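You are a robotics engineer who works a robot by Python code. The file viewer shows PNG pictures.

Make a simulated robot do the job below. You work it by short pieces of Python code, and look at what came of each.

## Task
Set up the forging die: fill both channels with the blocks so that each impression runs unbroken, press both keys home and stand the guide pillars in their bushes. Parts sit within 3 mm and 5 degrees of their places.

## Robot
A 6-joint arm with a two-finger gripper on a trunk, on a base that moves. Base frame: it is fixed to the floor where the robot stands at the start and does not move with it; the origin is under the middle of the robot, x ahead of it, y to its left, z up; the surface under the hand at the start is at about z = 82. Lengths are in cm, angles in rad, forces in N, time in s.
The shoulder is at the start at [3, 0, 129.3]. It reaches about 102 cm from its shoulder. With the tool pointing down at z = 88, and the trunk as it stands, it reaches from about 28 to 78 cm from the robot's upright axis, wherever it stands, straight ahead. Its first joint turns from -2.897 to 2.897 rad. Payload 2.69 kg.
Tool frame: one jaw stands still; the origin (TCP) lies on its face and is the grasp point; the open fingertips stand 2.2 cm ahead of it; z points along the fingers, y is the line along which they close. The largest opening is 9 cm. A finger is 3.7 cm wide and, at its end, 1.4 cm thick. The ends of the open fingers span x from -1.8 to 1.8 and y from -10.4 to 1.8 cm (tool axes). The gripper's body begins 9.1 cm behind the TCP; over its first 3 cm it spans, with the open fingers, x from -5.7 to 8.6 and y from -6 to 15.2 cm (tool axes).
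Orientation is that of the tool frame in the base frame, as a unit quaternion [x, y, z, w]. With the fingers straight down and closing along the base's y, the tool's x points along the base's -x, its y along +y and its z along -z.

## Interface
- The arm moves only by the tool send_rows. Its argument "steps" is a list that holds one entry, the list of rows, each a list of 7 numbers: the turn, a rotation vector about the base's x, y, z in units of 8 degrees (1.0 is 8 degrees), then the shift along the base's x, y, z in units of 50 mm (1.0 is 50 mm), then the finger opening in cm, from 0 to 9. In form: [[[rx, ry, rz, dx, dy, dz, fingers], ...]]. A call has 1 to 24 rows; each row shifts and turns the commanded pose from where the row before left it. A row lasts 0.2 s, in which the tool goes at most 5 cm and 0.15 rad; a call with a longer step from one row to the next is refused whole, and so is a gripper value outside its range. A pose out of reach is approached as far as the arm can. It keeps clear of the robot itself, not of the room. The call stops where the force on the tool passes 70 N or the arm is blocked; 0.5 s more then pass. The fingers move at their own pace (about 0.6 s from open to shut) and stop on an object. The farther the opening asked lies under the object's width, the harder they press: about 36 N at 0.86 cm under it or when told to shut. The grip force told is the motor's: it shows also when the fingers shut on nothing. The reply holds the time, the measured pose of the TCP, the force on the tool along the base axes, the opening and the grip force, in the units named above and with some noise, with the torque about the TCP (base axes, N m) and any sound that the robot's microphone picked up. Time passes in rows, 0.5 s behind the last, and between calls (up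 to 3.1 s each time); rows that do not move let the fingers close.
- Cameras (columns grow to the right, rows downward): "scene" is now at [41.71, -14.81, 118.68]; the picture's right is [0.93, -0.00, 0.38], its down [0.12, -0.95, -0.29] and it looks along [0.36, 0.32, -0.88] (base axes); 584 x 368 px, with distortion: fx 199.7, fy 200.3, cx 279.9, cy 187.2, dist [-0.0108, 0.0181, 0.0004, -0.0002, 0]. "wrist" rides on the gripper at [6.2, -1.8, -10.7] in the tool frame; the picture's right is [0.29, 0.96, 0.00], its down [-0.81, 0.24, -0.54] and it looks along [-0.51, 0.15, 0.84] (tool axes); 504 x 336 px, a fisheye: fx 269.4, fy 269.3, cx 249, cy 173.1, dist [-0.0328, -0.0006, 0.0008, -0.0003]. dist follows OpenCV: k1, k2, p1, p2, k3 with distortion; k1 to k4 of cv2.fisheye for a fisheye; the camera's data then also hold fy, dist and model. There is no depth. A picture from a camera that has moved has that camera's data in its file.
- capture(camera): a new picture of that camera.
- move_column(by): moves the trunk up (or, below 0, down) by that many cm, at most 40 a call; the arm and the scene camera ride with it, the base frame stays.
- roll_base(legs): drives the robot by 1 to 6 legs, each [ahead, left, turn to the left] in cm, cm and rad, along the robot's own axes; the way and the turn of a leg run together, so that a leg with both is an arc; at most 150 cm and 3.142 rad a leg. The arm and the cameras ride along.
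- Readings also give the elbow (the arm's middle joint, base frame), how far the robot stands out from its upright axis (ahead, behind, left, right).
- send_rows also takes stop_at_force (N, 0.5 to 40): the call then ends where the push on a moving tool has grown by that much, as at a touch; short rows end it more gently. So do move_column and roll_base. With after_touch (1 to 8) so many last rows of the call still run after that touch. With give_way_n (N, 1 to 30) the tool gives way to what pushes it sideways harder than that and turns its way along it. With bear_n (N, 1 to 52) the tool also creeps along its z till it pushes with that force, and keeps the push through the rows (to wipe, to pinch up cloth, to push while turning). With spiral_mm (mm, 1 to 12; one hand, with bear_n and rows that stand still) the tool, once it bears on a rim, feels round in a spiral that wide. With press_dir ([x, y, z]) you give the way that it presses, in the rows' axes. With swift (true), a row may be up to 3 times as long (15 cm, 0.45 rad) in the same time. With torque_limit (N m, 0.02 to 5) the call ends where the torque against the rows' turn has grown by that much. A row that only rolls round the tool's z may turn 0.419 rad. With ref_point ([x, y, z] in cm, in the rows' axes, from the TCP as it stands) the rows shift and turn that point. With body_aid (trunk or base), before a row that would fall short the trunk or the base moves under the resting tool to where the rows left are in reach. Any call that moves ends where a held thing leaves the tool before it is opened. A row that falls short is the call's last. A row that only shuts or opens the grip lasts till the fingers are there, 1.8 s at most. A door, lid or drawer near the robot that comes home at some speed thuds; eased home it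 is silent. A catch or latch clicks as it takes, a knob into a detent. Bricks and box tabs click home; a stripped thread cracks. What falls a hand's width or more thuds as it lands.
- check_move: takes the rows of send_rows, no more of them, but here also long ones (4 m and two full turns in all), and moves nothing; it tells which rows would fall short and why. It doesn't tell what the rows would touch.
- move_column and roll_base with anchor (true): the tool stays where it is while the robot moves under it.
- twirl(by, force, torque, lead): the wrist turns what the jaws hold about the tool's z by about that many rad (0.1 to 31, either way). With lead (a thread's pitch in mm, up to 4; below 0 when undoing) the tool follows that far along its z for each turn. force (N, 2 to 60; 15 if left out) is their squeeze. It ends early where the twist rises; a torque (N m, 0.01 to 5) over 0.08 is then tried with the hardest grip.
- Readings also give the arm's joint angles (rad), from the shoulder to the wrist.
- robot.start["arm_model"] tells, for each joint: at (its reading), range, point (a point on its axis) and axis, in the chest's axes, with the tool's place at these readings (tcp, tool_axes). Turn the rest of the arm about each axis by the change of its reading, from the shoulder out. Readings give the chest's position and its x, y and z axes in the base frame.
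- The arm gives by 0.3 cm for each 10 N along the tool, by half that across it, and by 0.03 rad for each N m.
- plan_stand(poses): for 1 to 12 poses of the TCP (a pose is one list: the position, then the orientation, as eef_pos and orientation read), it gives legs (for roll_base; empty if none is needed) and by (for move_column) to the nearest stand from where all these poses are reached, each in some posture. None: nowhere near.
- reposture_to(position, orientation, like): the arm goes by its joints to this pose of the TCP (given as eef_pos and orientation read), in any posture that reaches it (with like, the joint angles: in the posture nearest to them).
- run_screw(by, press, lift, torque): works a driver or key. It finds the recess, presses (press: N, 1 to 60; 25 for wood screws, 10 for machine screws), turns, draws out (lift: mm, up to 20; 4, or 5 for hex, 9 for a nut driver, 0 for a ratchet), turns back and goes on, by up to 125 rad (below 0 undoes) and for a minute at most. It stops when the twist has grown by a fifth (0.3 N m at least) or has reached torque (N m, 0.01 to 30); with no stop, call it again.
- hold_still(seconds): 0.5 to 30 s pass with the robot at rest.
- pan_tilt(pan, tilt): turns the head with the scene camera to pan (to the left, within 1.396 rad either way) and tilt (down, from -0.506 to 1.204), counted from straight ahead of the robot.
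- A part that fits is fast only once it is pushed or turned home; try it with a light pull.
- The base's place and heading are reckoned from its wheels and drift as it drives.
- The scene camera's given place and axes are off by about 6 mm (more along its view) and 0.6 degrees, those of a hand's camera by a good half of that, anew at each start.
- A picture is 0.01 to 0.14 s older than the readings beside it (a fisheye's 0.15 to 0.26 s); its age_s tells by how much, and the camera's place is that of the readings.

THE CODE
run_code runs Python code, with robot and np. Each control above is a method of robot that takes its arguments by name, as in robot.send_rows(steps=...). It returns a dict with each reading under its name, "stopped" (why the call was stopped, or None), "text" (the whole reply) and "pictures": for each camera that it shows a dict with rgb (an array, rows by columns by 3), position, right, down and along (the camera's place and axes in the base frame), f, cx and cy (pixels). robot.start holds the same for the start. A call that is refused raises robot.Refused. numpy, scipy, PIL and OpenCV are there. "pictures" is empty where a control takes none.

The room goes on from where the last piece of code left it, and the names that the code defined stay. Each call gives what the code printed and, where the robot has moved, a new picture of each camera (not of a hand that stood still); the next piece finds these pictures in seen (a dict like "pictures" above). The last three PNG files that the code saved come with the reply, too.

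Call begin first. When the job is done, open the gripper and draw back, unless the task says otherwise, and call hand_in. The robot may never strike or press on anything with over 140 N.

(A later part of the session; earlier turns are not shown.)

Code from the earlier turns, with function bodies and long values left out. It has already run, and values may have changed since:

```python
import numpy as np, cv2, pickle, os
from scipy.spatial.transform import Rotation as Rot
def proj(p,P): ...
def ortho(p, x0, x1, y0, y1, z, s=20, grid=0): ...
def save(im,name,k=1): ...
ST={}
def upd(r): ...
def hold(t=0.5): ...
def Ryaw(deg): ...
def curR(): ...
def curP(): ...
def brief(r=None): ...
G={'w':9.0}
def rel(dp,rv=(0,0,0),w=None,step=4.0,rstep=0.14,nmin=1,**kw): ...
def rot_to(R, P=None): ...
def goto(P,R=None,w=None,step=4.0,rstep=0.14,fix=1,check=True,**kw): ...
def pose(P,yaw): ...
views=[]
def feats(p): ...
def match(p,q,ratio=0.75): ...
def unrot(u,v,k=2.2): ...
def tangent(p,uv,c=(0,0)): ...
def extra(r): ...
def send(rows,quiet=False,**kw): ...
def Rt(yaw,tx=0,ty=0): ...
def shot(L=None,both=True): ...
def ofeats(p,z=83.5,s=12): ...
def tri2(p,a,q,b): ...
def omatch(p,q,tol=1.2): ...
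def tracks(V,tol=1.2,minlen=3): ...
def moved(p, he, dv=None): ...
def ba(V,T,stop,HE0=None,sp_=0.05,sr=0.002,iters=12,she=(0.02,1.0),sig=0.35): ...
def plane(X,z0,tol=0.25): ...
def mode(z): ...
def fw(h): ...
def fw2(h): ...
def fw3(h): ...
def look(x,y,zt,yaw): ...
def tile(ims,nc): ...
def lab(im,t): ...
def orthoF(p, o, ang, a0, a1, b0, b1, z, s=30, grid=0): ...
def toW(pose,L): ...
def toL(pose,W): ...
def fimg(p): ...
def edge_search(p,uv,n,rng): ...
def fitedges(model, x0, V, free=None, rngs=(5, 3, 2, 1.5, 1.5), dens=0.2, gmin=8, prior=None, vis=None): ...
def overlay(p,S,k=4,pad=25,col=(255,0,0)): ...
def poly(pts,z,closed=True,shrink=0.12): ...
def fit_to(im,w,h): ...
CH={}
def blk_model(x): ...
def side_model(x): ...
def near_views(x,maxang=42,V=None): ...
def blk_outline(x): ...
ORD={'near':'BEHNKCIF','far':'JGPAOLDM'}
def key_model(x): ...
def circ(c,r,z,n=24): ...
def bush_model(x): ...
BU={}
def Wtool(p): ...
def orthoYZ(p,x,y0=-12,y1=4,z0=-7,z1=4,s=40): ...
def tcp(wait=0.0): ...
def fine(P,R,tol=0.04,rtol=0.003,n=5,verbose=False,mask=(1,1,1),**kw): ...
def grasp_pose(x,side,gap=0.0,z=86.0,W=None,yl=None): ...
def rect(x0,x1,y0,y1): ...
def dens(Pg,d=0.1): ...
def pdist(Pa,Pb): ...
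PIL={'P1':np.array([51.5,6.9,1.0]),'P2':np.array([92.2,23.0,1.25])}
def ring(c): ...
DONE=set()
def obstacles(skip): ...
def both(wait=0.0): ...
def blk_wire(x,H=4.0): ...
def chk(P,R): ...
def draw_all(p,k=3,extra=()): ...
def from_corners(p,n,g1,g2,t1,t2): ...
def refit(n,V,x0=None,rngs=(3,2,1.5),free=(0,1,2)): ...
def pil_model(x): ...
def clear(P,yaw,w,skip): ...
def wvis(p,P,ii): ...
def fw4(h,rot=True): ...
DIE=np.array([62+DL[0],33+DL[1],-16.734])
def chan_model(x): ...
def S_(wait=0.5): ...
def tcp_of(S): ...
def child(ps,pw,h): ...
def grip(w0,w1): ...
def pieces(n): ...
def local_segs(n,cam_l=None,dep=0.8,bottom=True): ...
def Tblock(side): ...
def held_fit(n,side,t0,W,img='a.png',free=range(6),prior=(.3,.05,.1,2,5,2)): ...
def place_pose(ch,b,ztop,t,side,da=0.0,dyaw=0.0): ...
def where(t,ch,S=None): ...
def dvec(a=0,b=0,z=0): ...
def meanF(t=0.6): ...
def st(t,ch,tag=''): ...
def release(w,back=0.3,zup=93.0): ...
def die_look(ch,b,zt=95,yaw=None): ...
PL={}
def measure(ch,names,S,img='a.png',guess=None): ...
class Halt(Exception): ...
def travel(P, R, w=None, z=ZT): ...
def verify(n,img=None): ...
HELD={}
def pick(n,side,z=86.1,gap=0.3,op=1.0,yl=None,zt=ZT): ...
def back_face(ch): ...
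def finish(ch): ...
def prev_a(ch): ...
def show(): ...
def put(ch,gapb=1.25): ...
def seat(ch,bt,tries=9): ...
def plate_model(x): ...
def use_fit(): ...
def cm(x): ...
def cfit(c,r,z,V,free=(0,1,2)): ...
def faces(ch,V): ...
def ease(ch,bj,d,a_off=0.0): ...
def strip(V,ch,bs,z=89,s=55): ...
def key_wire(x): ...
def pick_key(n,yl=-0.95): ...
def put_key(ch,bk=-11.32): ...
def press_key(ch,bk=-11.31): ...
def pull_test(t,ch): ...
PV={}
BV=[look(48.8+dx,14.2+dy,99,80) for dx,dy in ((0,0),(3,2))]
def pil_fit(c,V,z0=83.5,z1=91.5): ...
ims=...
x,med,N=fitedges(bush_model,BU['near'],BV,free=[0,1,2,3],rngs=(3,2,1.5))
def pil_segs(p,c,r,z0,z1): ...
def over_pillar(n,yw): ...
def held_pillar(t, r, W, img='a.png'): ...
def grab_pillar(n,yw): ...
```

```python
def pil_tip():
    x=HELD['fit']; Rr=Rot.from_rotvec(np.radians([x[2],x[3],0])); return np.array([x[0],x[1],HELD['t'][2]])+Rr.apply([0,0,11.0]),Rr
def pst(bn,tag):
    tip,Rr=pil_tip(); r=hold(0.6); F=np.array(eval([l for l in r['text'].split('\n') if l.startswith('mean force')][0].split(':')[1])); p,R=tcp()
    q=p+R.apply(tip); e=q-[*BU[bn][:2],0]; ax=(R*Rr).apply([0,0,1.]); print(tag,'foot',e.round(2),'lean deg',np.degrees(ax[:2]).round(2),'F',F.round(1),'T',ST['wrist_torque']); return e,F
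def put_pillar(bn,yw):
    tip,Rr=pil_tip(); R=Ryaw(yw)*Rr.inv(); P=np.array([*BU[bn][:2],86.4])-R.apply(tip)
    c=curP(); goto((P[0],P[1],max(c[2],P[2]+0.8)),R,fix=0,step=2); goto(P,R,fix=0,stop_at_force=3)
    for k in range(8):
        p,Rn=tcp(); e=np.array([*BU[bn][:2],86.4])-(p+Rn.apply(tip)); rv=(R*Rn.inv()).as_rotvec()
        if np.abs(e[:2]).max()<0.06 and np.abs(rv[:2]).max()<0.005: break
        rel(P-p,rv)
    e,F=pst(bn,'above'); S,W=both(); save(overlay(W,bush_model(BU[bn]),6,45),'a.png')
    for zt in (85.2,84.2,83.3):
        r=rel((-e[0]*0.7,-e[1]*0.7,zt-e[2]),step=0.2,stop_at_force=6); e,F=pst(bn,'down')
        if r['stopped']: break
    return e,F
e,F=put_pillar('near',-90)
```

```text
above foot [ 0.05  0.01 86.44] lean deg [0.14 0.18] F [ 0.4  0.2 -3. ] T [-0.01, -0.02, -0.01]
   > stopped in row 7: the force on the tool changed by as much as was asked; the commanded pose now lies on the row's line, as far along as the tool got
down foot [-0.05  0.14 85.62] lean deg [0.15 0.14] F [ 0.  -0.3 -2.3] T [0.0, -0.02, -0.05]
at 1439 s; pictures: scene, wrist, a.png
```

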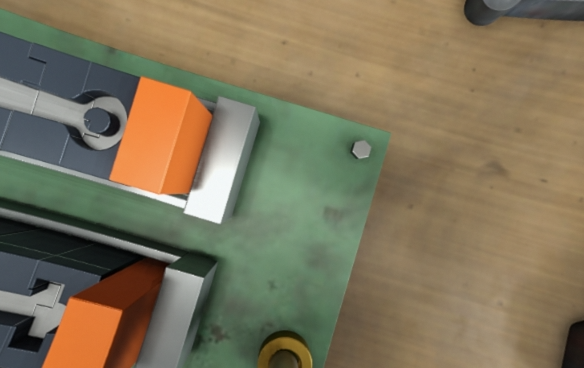

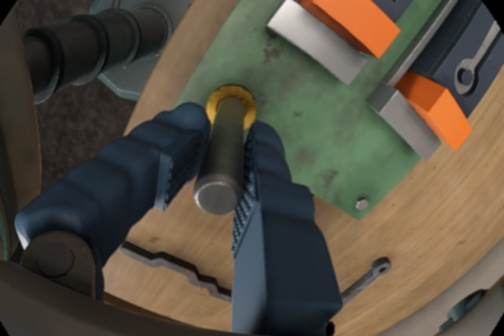

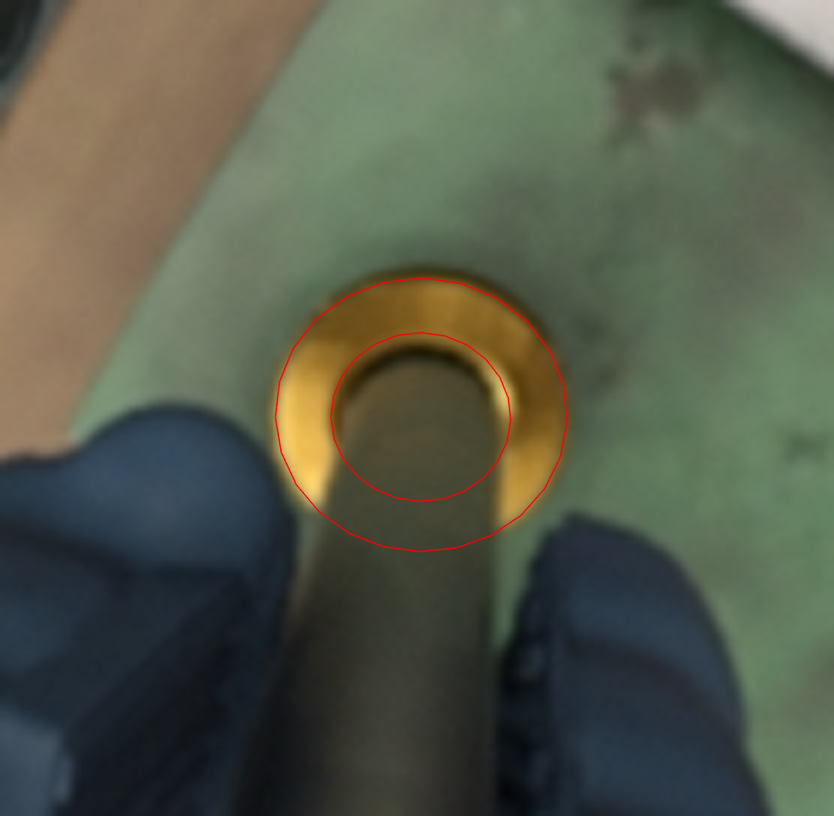

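```python
def sink(bn,e,F,zend=81.8,n=10):
    stall=0
    for k in range(n):
        if np.abs(e[:2]).max()>0.08: rel((-e[0],-e[1],0.02)); e,F=pst(bn,' centre')
        z0=e[2]; lat=-e[:2]*0.5+np.clip(F[:2],-4,4)*0.01
        r=rel((lat[0],lat[1],max(-1.0,zend-e[2])),step=0.15,stop_at_force=7,quiet=False); e,F=pst(bn,'down')
        if r['stopped'] and z0-e[2]<0.06: stall+=1
        else: stall=0
        if stall>=2 or e[2]<zend+0.1: break
    return e,F
e,F=sink('near',e,F)
```

```text
centre foot [-0.05 -0.03 85.54] lean deg [0.14 0.18] F [-0.3  0.3 -3. ] T [-0.01, -0.01, -0.02]
down foot [-0.03 -0.03 84.62] lean deg [0.14 0.18] F [ 0.1 -0.  -2.6] T [-0.03, -0.02, -0.01]
down foot [-0.02 -0.04 83.64] lean deg [0.13 0.25] F [-0.   1.  -2.5] T [0.07, -0.01, 0.03]
   > stopped in row 7: the force on the tool changed by as much as was asked; the commanded pose now lies on the row's line, as far along as the tool got
down foot [ 0.03 -0.02 82.83] lean deg [0.14 0.19] F [-0.  -0.2 -2.7] T [0.0, 0.0, 0.01]
   > stopped in row 3: the force on the tool changed by as much as was asked; the commanded pose now lies on the row's line, as far along as the tool got
down foot [ 0.02  0.02 82.82] lean deg [0.14 0.18] F [ 0.1  0.1 -2.8] T [-0.06, -0.02, 0.02]
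   > stopped in row 3: the force on the tool changed by as much as was asked; the commanded pose now lies on the row's line, as far along as the tool got
down foot [-0.03  0.02 82.83] lean deg [0.15 0.16] F [ 0.3  0.2 -2.4] T [-0.04, -0.01, 0.0]
at 1451 s; pictures: scene, wrist
```

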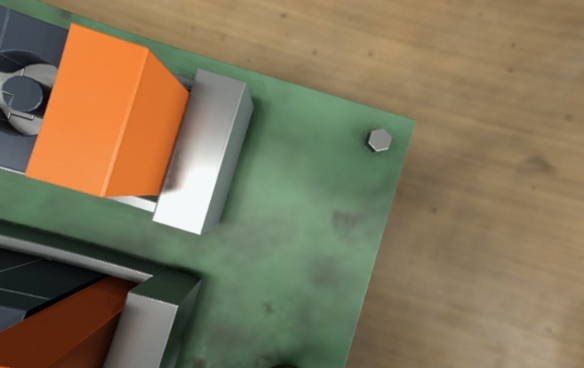

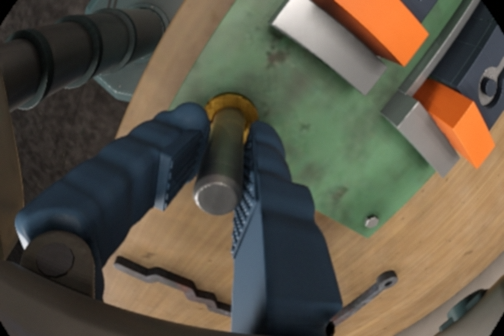

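```python
def leave_pillar(bn):
    send([[0,0,0,0,0,0,G['w']]]*8,bear_n=12); e,F=pst(bn,'pressed')
    rel((0,0,max(0,F[2]-1)*0.03)); e,F=pst(bn,'eased')
    d=2*HELD['r']; send([[0,0,0,0,0,0,float(v)] for v in (d-0.4,d-0.1,d+0.4,d+1.0,d+1.8,d+1.8,d+1.8)])
    ty=curR().as_matrix()[:,1]; rel(ty*0.7*np.array([1,1,0])); r=rel((0,0,98-curP()[2]),step=0.6,stop_at_force=3); brief(); rel((0,0,3))
    PIL[HELD['n']]=np.array([*BU[bn][:2],HELD['r']]); HELD.clear()
leave_pillar('near')
V=[look(48.8+dx,14.2+dy,100,80) for dx,dy in ((0,0),(7,0),(1,-7),(2,7))]
x,med,N,im=pil_fit(PIL['P1'],V,87,92.5); print(x,BU['near'][:2],med,N)
xt,med,N=fitedges(cm,[x[0],x[1],0.8,93.8],V,rngs=(3,2,1.5),dens=0.08); print('top',xt,med)
save(tile([fit_to(overlay(V[0],cm(xt),8,25),450,450)]+[fit_to(i,450,450) for i in im],4),'a.png')
```

```text
pressed foot [-0.04  0.   82.8 ] lean deg [-0.12  0.07] F [ 0.2 -0.7  9.6] T [-0.05, 0.18, 0.02]
eased foot [-0.01  0.03 82.8 ] lean deg [-0.09  0.05] F [ 0.8 -0.1  0.1] T [0.0, -0.04, 0.02]
t 1460.9 pos [50.46, 14.21, 97.95] yaw -89.84 z-axis [ 0.006 -0.006 -1.   ] F [-0.2, -0.7, -1.5] T [-0.02, -0.05, -0.01] w 3.81 g 0.1  
[48.8228 14.2433  0.9772] [48.8214 14.217 ] 0.11748028306954045 162
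top [48.7884 14.2273  0.798  93.7519] 0.34864505460800377
at 1473 s; pictures: scene, wrist, a.png
```

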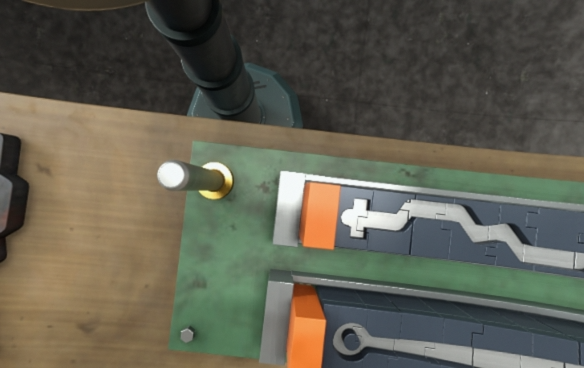

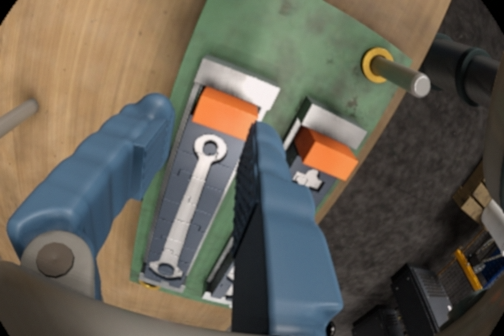

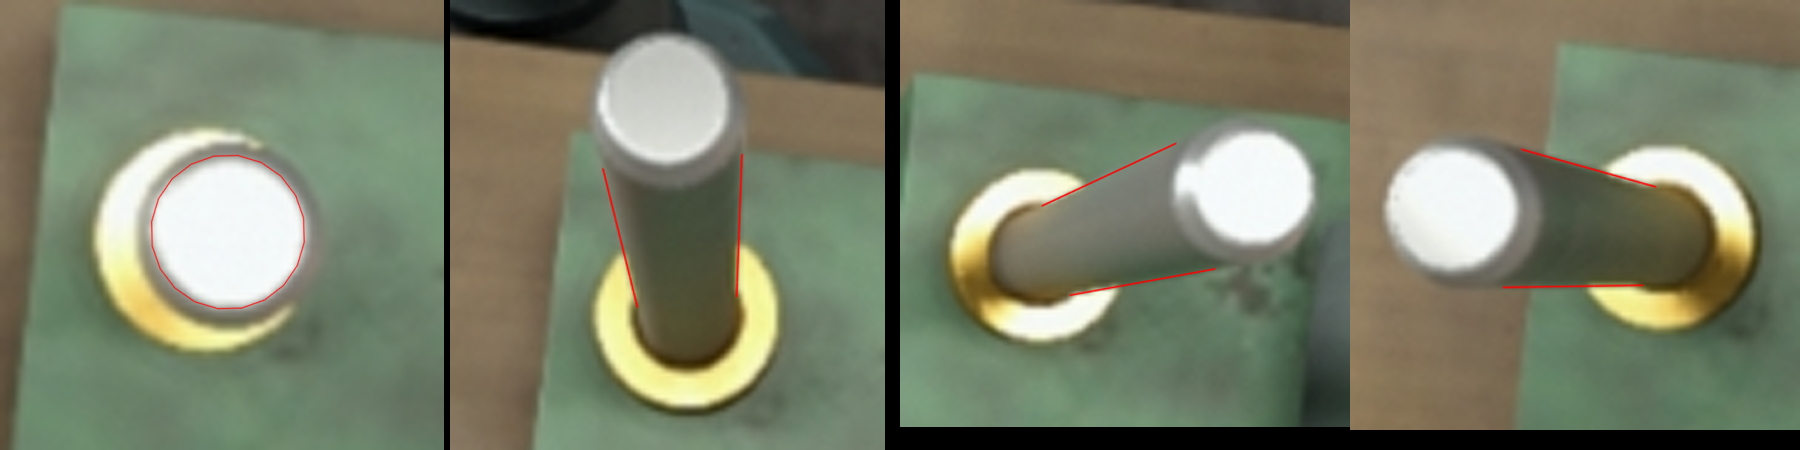

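```python
travel((75,22),90,z=102)
over_pillar('P2',90); print(chk(curP()-[0,0,6.6],90))
```

```text
(array([-0.0555,  0.024 , -0.0731]), array([-0.004 , -0.0029,  0.0044]))
every row is in reach
at 1480 s; pictures: scene, wrist, a.png
```

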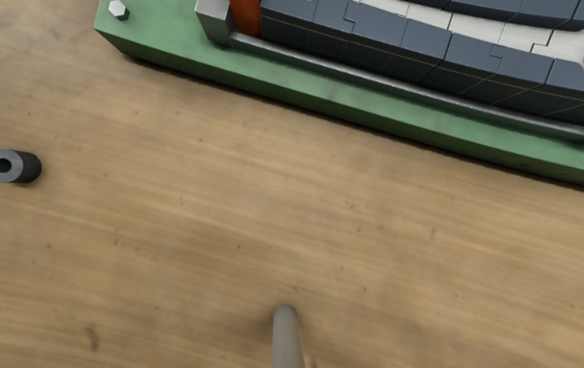

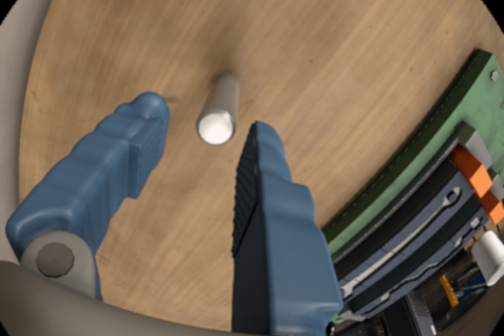

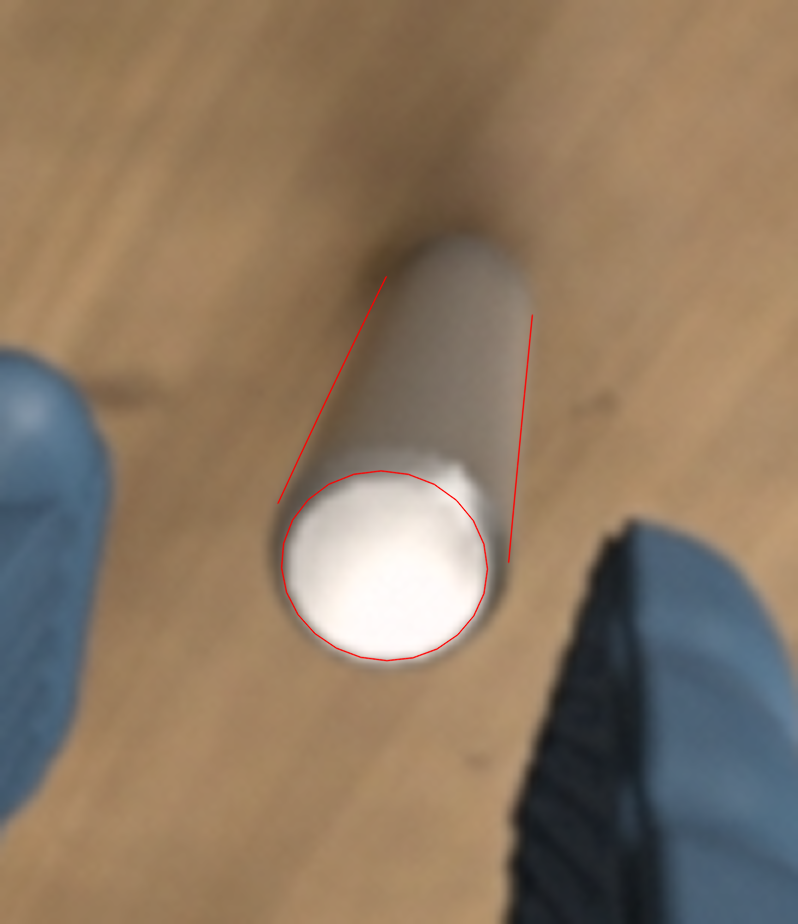

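```python
grab_pillar('P2',90)
```

```text
(array([-0.0216,  0.0267, -0.0339]), array([-0.0013, -0.0037, -0.0013]))
t 1489.8 pos [90.79, 22.63, 90.05] yaw 90.16 z-axis [-0.003 -0.003 -1.   ] F [-0.4, -0.2, -0.1] T [0.04, 0.01, 0.01] w 2.38 g 35.2  
   | mean force: [-0.07, 0.85, 0.12]
t [-0.05 -1.25 -2.98] axis in tool [-0.003  -0.0029  1.    ]
[-0.2146  0.019  -4.36  ] 2.38
held pillar: top [-0.08 -1.16] tilt deg [0.06 0.17] med 0.13 176
at 1493 s; pictures: scene, wrist, a.png
```

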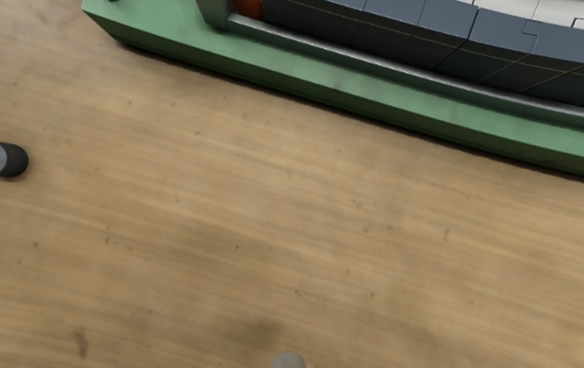

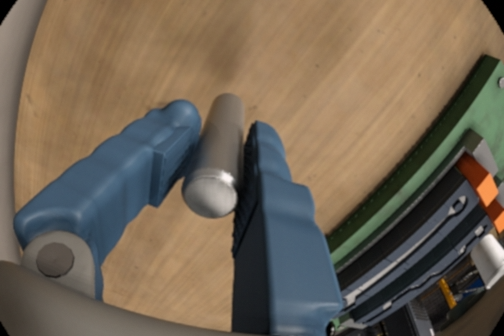

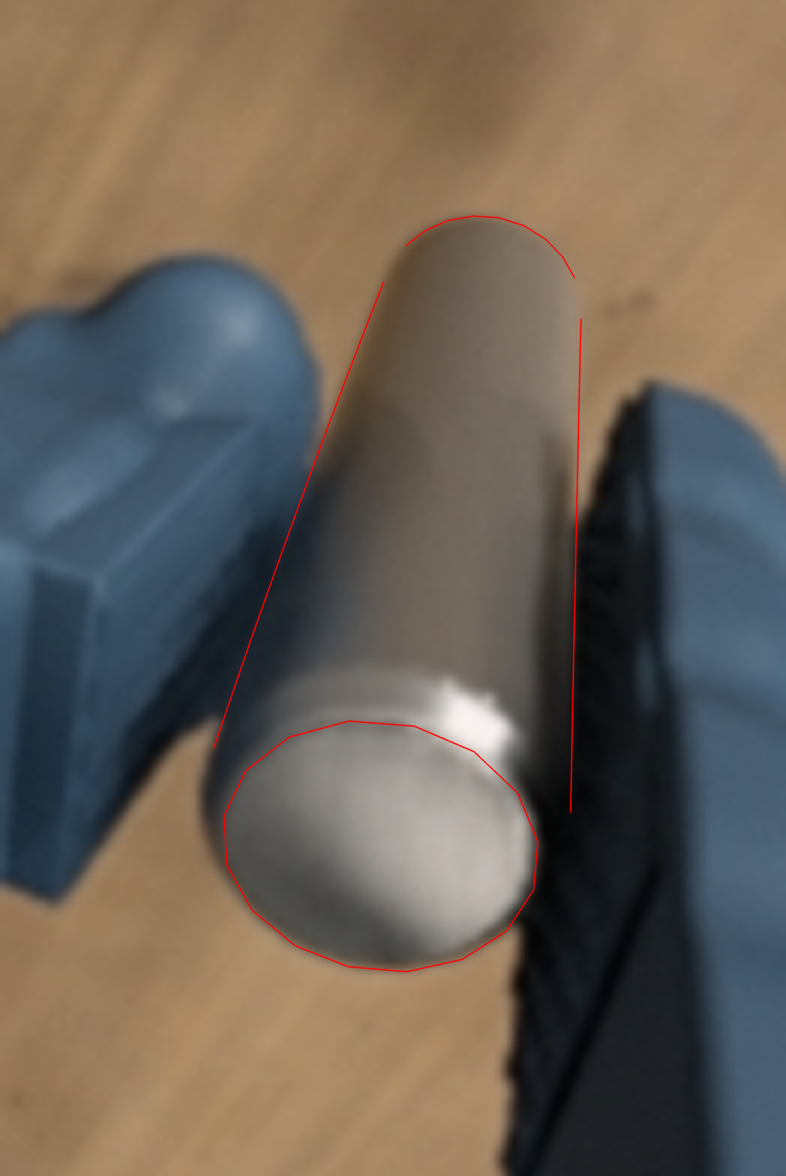

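```python
rel((-1.5,0,5),step=2); goto((80,42,100),80,fix=0,step=2.5)
tip,Rr=pil_tip(); P=np.array([*BU['far'][:2],0])-Ryaw(75).apply(tip); goto((P[0],P[1],100),75,fix=0,step=2); fine((P[0],P[1],100),75,tol=0.1,rtol=0.008,n=2)
S,W=both(0.5); x,med,N=fitedges(bush_model,BU['far'],[W],free=[0,1],rngs=(3,2,1.5),vis=lambda p,P,ii:proj(p,P)[:,1]<92); print(x[:2]-BU['far'][:2],med,N)
goto((P[0],P[1],95.3),75,fix=0,stop_at_force=3)
e,F=put_pillar('far',75)
e,F=sink('far',e,F)
```

```text
[-0.0445  0.0023] 0.19786535322526022 56
above foot [ 0.03 -0.05 86.35] lean deg [0.14 0.25] F [ 0.1 -0.3 -4. ] T [0.01, 0.04, 0.0]
   > stopped in row 6: the force on the tool changed by as much as was asked; the commanded pose now lies on the row's line, as far along as the tool got
down foot [-0.04  0.01 85.48] lean deg [-0.24  0.12] F [-2.1 -0.8 -4.8] T [-0.04, 0.24, -0.05]
down foot [-0.02  0.06 84.54] lean deg [-0.17  0.16] F [-2.8 -0.9 -3.6] T [-0.05, 0.24, -0.03]
down foot [-0.01  0.01 83.55] lean deg [-0.12  0.21] F [-2.6 -0.3 -3.6] T [0.01, 0.2, 0.03]
down foot [-0.02  0.01 82.8 ] lean deg [0.23 0.36] F [-0.3  1.2  0.3] T [0.05, 0.02, -0.01]
   > stopped in row 4: the force on the tool changed by as much as was asked; the commanded pose now lies on the row's line, as far along as the tool got
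down foot [-0.04  0.03 82.81] lean deg [0.15 0.18] F [-0.1 -0.5 -3. ] T [0.0, 0.0, 0.03]
   > stopped in row 3: the force on the tool changed by as much as was asked; the commanded pose now lies on the row's line, as far along as the tool got
down foot [-0.02  0.03 82.8 ] lean deg [0.13 0.21] F [-0.1 -0.1 -3.6] T [0.0, 0.06, -0.05]
at 1517 s; pictures: scene, wrist, a.png
```

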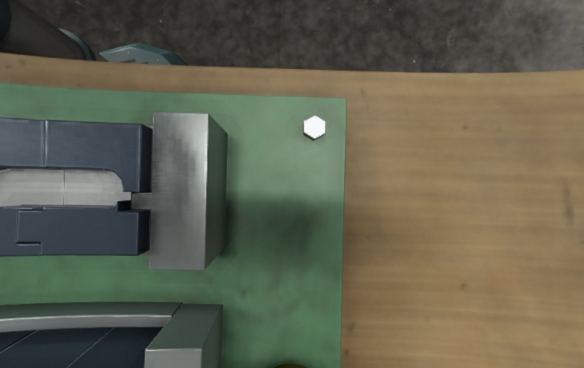

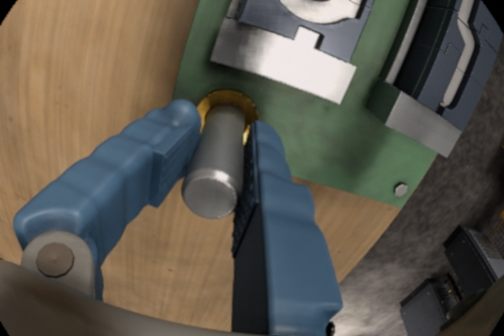

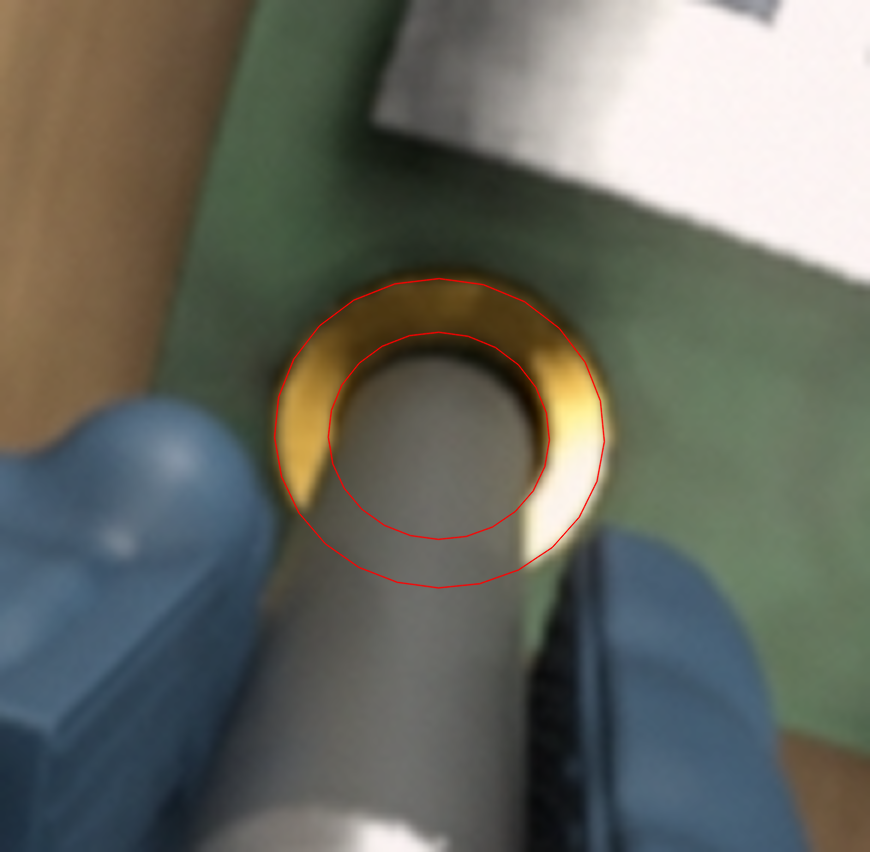

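```python
leave_pillar('far')
V=[look(75.2+dx,53.3+dy,100,75) for dx,dy in ((0,0),(-7,0),(-1,-7),(-3,6))]
x,med,N,im=pil_fit(PIL['P2'],V,89.5,92.8); print(x,BU['far'][:2],med,N)
xt,med,N=fitedges(cm,[x[0],x[1],1.05,93.8],V,rngs=(3,2,1.5),dens=0.08); print('top',xt,med)
save(tile([fit_to(overlay(V[0],cm(xt),8,25),450,450)]+[fit_to(i,450,450) for i in im],4),'a.png')
FV=[die_look('far',b,99.5,DIE[2]+90) for b in (12,3.4,-3.2,-9.5)]
NV=[die_look('near',b,99.5,DIE[2]+90) for b in (-9.5,-3.2,3.7,12)][::-1]
print('ends',faces('far',[FV[3]])[0],faces('near',[NV[3]])[0])
for ch,VV in (('far',FV),('near',NV)):
    for n in ORD[ch]:
        c=toL(DIE,PL[n][:2]); p=min(VV,key=lambda p:abs(toL(DIE,p['position'][:2])[1]-c[1])); measure(ch,[n],p,None)
    for p in (VV[3],):
        x,med,N=fitedges(key_model,[*toW(DIE,np.array([CH[ch][1],-11.4])),DIE[2],5,2.37,90.6],[p],free=[0,1,2,5],rngs=(3,2,1.5)); print('key',ch,(toL(DIE,x[:2])-[CH[ch][1],0]).round(2),round(x[2]-DIE[2],1),round(x[5],2))
save(np.vstack([strip(FV,'far',[(19.5,8.5),(8.5,-1.5),(-1.5,-4.8),(-4.8,-15.5)],88.6,52),strip(NV,'near',[(19.5,8.5),(8.5,-1.2),(-1.2,-5.2),(-5.2,-15.5)],88.6,52)]),'b.png')
```

```text
pressed foot [-0.    0.01 82.8 ] lean deg [0.1  0.04] F [-6.1 -1.6  8.2] T [-0.14, 0.1, -0.03]
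eased foot [-0.01  0.02 82.8 ] lean deg [0.18 0.02] F [-2.5 -1.5  3.4] T [-0.12, 0.01, -0.04]
t 1527.7 pos [73.45, 53.73, 98.03] yaw 74.89 z-axis [ 0.004  0.008 -1.   ] F [-0.4, 0.1, -1.3] T [0.03, 0.03, 0.02] w 4.29 g 0.1  
[75.1648 53.3135  1.2583] [75.1871 53.2923] 0.11394358771644955 95
top [75.1577 53.3098  1.0322 93.74  ] 0.1925734798868626
numpy/_core/fromnumeric.py:3860: RuntimeWarning: Mean of empty slice.
  return _methods._mean(a, axis=axis, dtype=dtype,
numpy/_core/_methods.py:144: RuntimeWarning: invalid value encountered in scalar divide
  ret = ret.dtype.type(ret / rcount)
ends -9.974 -9.995
J a 0.03 b 15.30 yaw -0.1  front 16.94 back 13.66  med 0.15 N 139
G a 0.05 b 11.71 yaw -0.5  front 13.58 back 9.83  med 0.22 N 121
P a 0.05 b 8.28 yaw -0.5  front 9.76 back 6.80  med 0.33 N 123
A a 0.09 b 4.97 yaw -0.1  front 6.74 back 3.20  med 0.35 N 139
O a 0.05 b 1.63 yaw -0.3  front 3.16 back 0.10  med 0.41 N 127
L a 0.01 b -1.64 yaw -0.1  front 0.09 back -3.36  med 0.26 N 145
D a 0.00 b -4.75 yaw -0.2  front -3.30 back -6.20  med 0.07 N 127
M a 0.08 b -8.13 yaw 0.1  front -6.24 back -10.01  med 0.19 N 155
key far [  0.   -11.36] 0.1 90.56
B a -0.06 b 15.16 yaw 0.1  front 16.94 back 13.38  med 0.20 N 150
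E a -0.02 b 11.94 yaw -0.4  front 13.42 back 10.46  med 0.16 N 122
H a 0.04 b 8.46 yaw -0.2  front 10.28 back 6.64  med 0.14 N 136
N a 0.03 b 5.21 yaw -0.1  front 6.65 back 3.78  med 0.20 N 125
K a 0.06 b 1.92 yaw -0.8  front 3.79 back 0.05  med 0.24 N 129
C a 0.05 b -1.61 yaw 0.2  front -0.04 back -3.19  med 0.22 N 117
I a 0.00 b -5.05 yaw -0.2  front -3.28 back -6.82  med 0.05 N 113
F a 0.05 b -8.43 yaw 0.2  front -6.84 back -10.02  med 0.13 N 125
key near [  0.01 -11.37] -0.2 90.59
at 1550 s; pictures: scene, wrist, a.png, b.png
```

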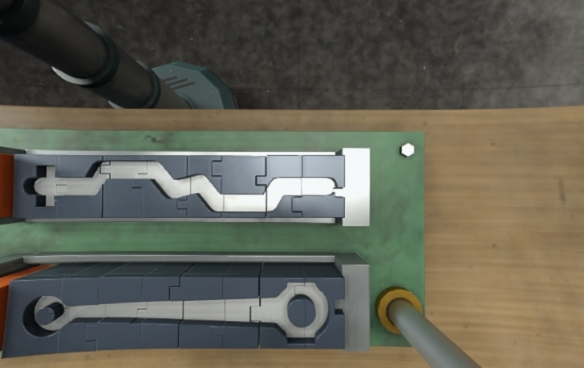

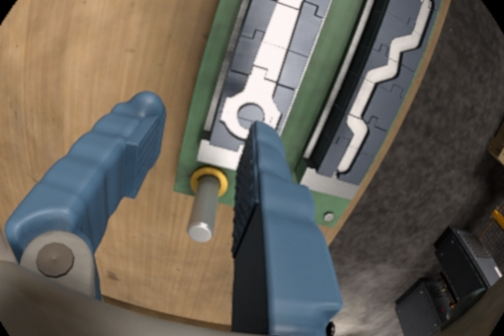

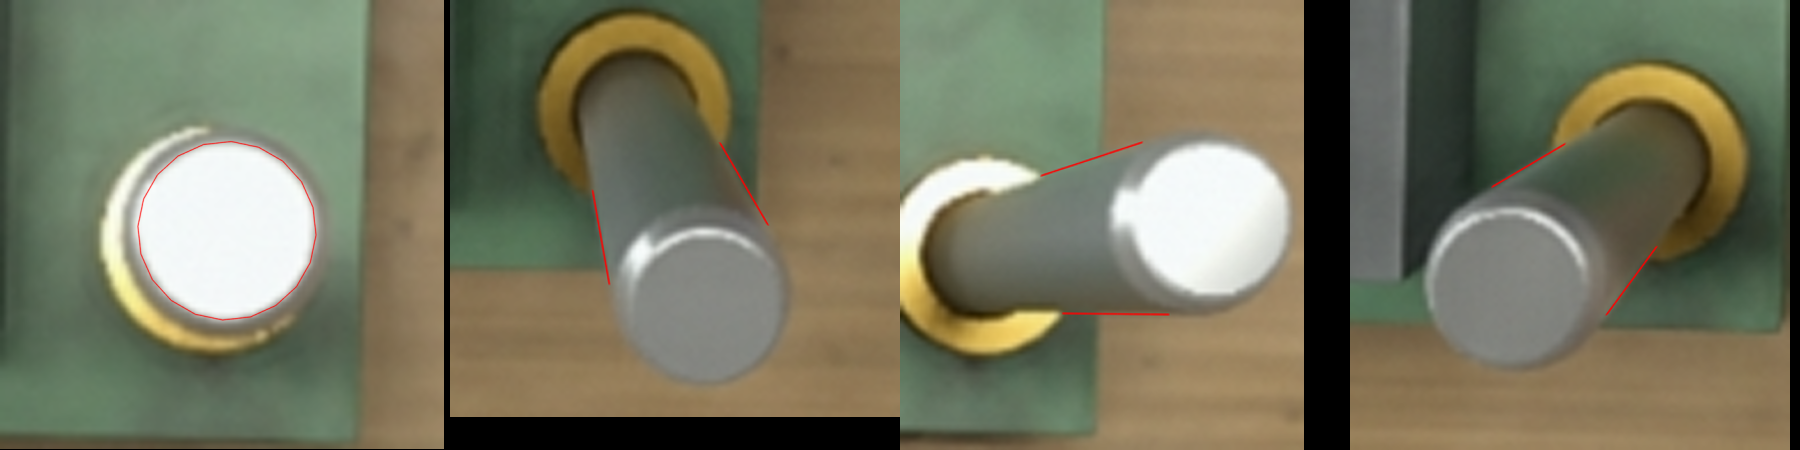

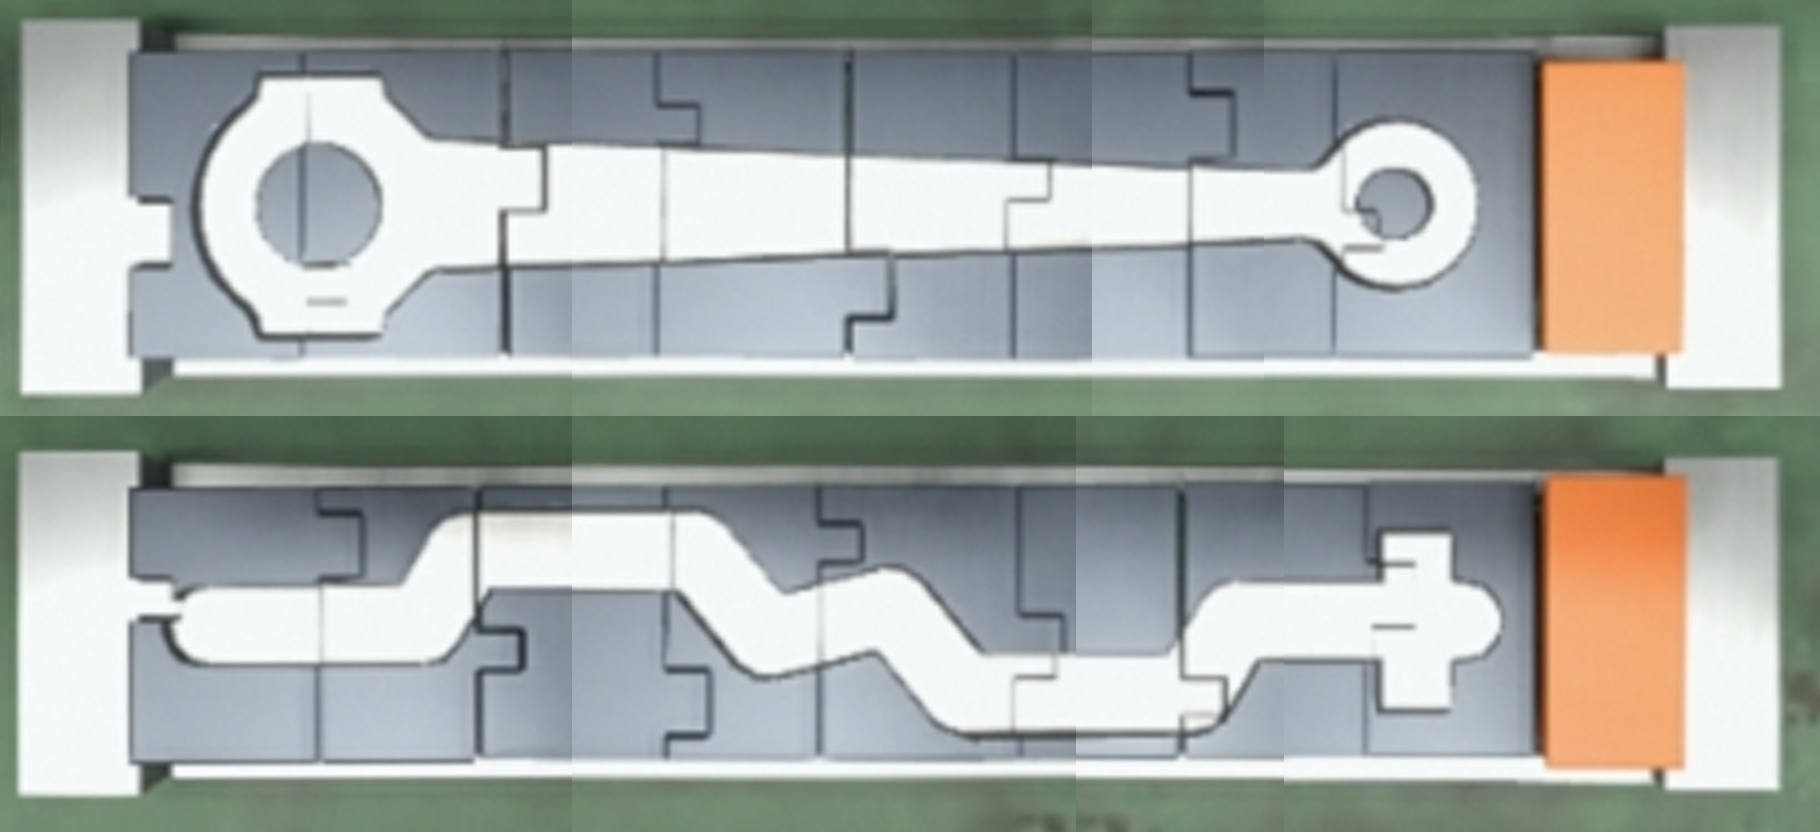

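```python
rel((0,0,10),step=3); goto((66,20,116),0,w=9,fix=0,step=3); goto((62,2,118),0,w=9,fix=0,step=3); hold(2); brief()
S=S_(); save(S['rgb'],'a.png',3)
save(np.hstack([ortho(views[0],32,85,-30,5,83.3,14,5),ortho(S,32,85,-30,5,83.3,14,5)]),'b.png')
```

```text
t 1558.9 pos [61.87, 1.89, 117.82] yaw -0.11 z-axis [ 0.002  0.002 -1.   ] F [-0.8, -0.3, 0.6] T [0.02, 0.0, -0.05] w 9.0 g 0.1  
   | mean force: [0.16, -0.03, 0.09]
at 1559 s; pictures: scene, wrist, a.png, b.png
```

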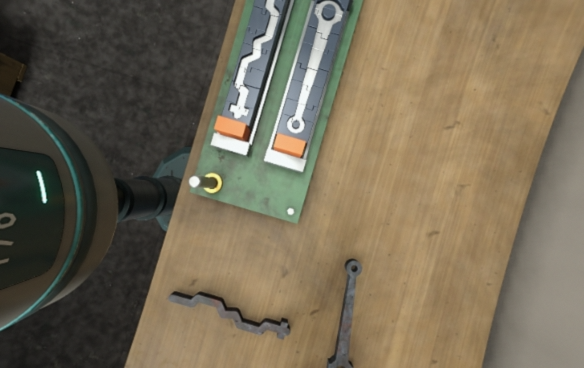

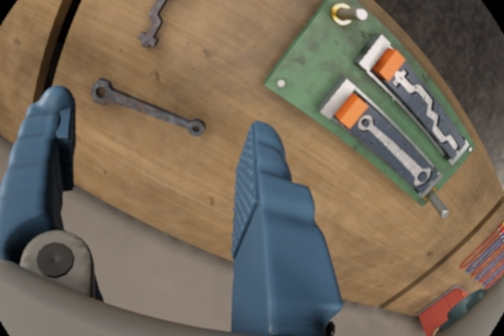

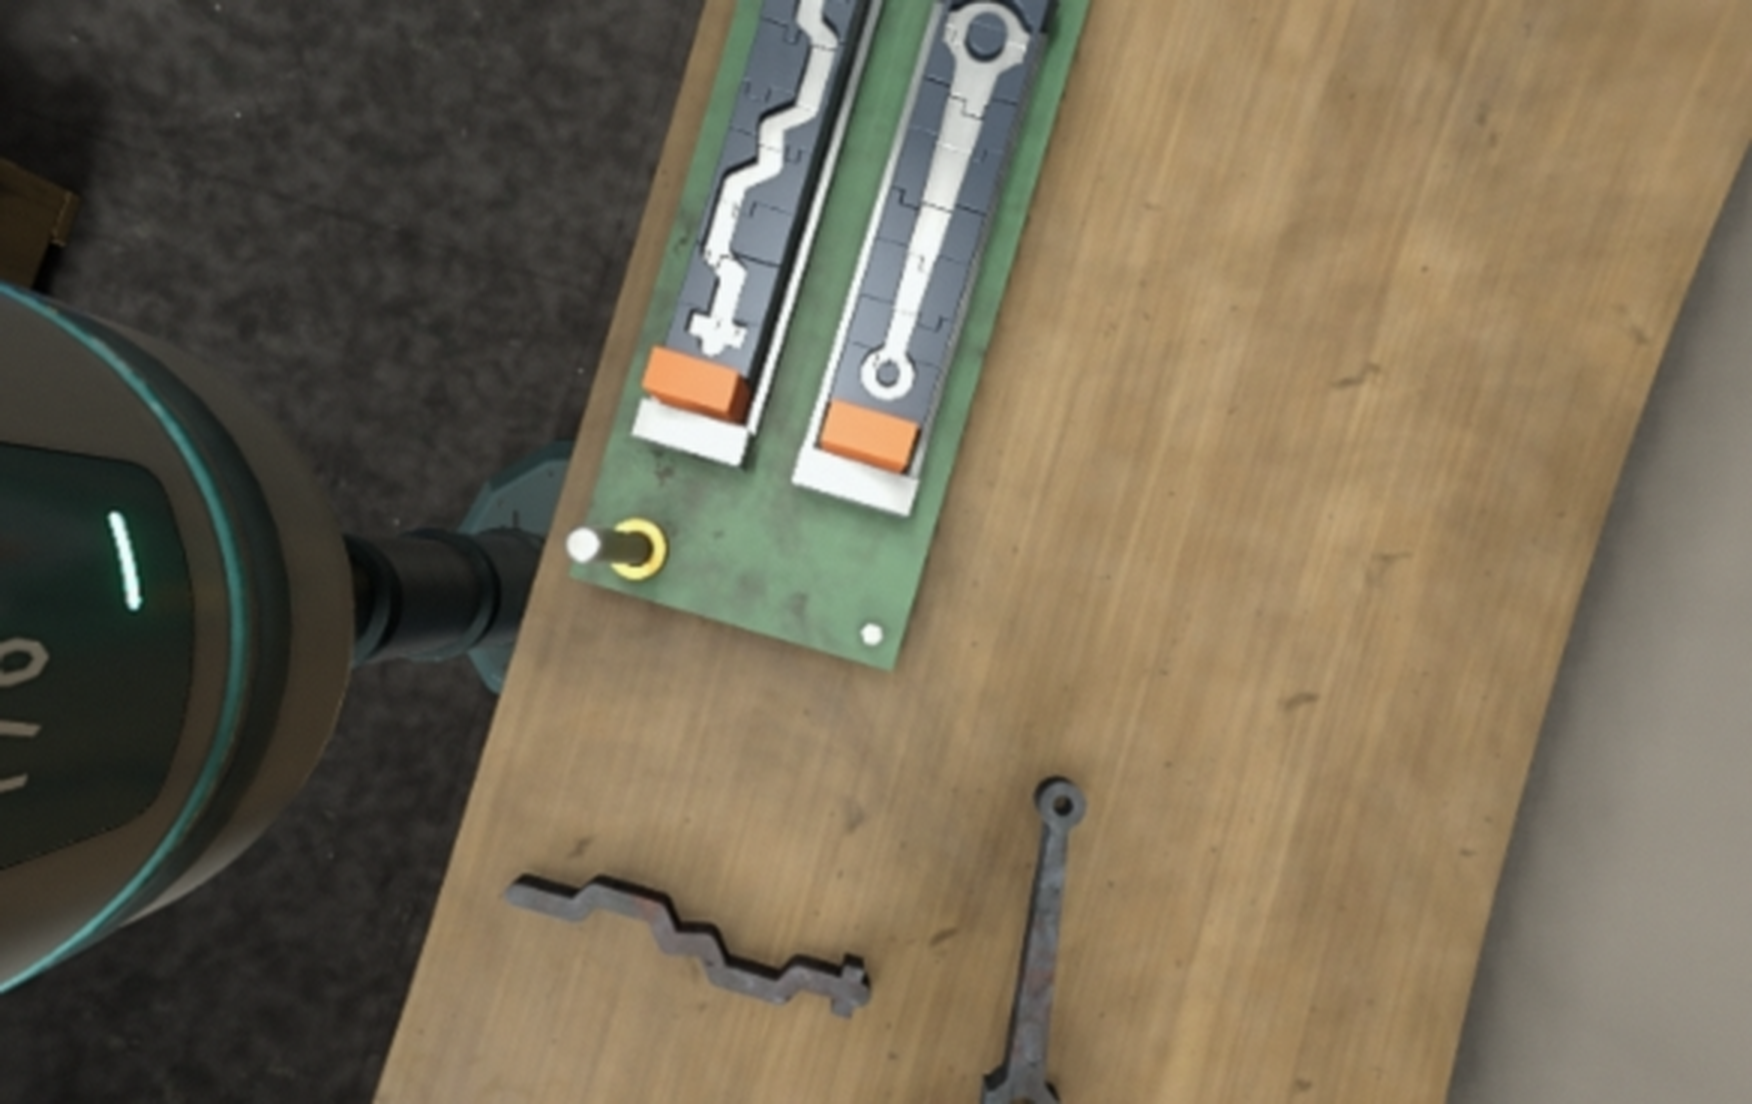

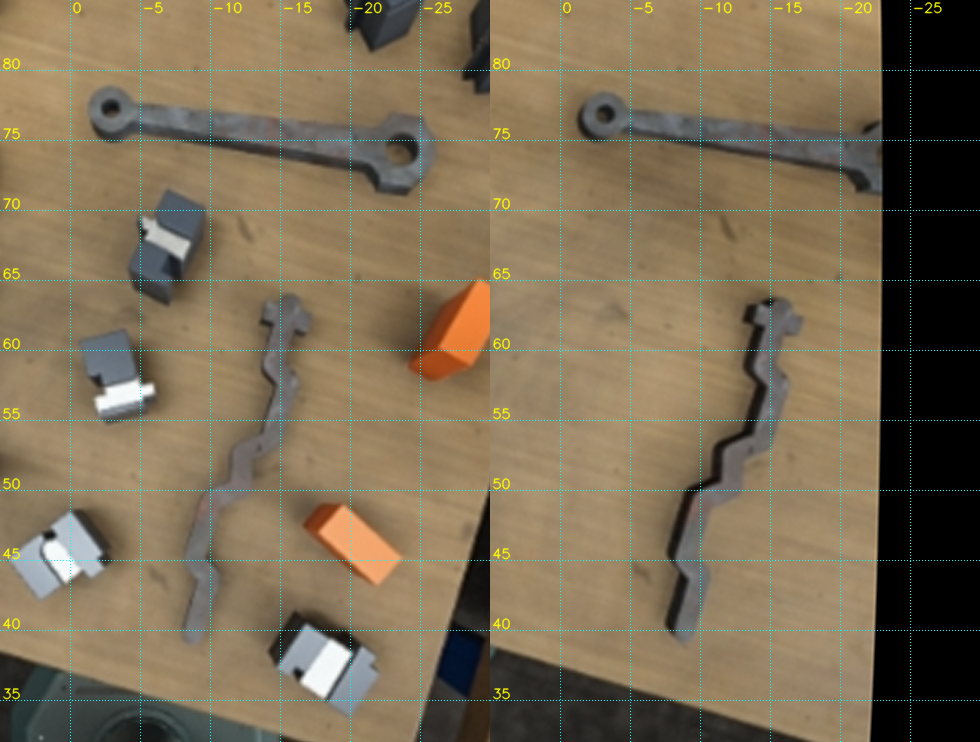

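Request:
hand_in()

```text
Handed in.
```

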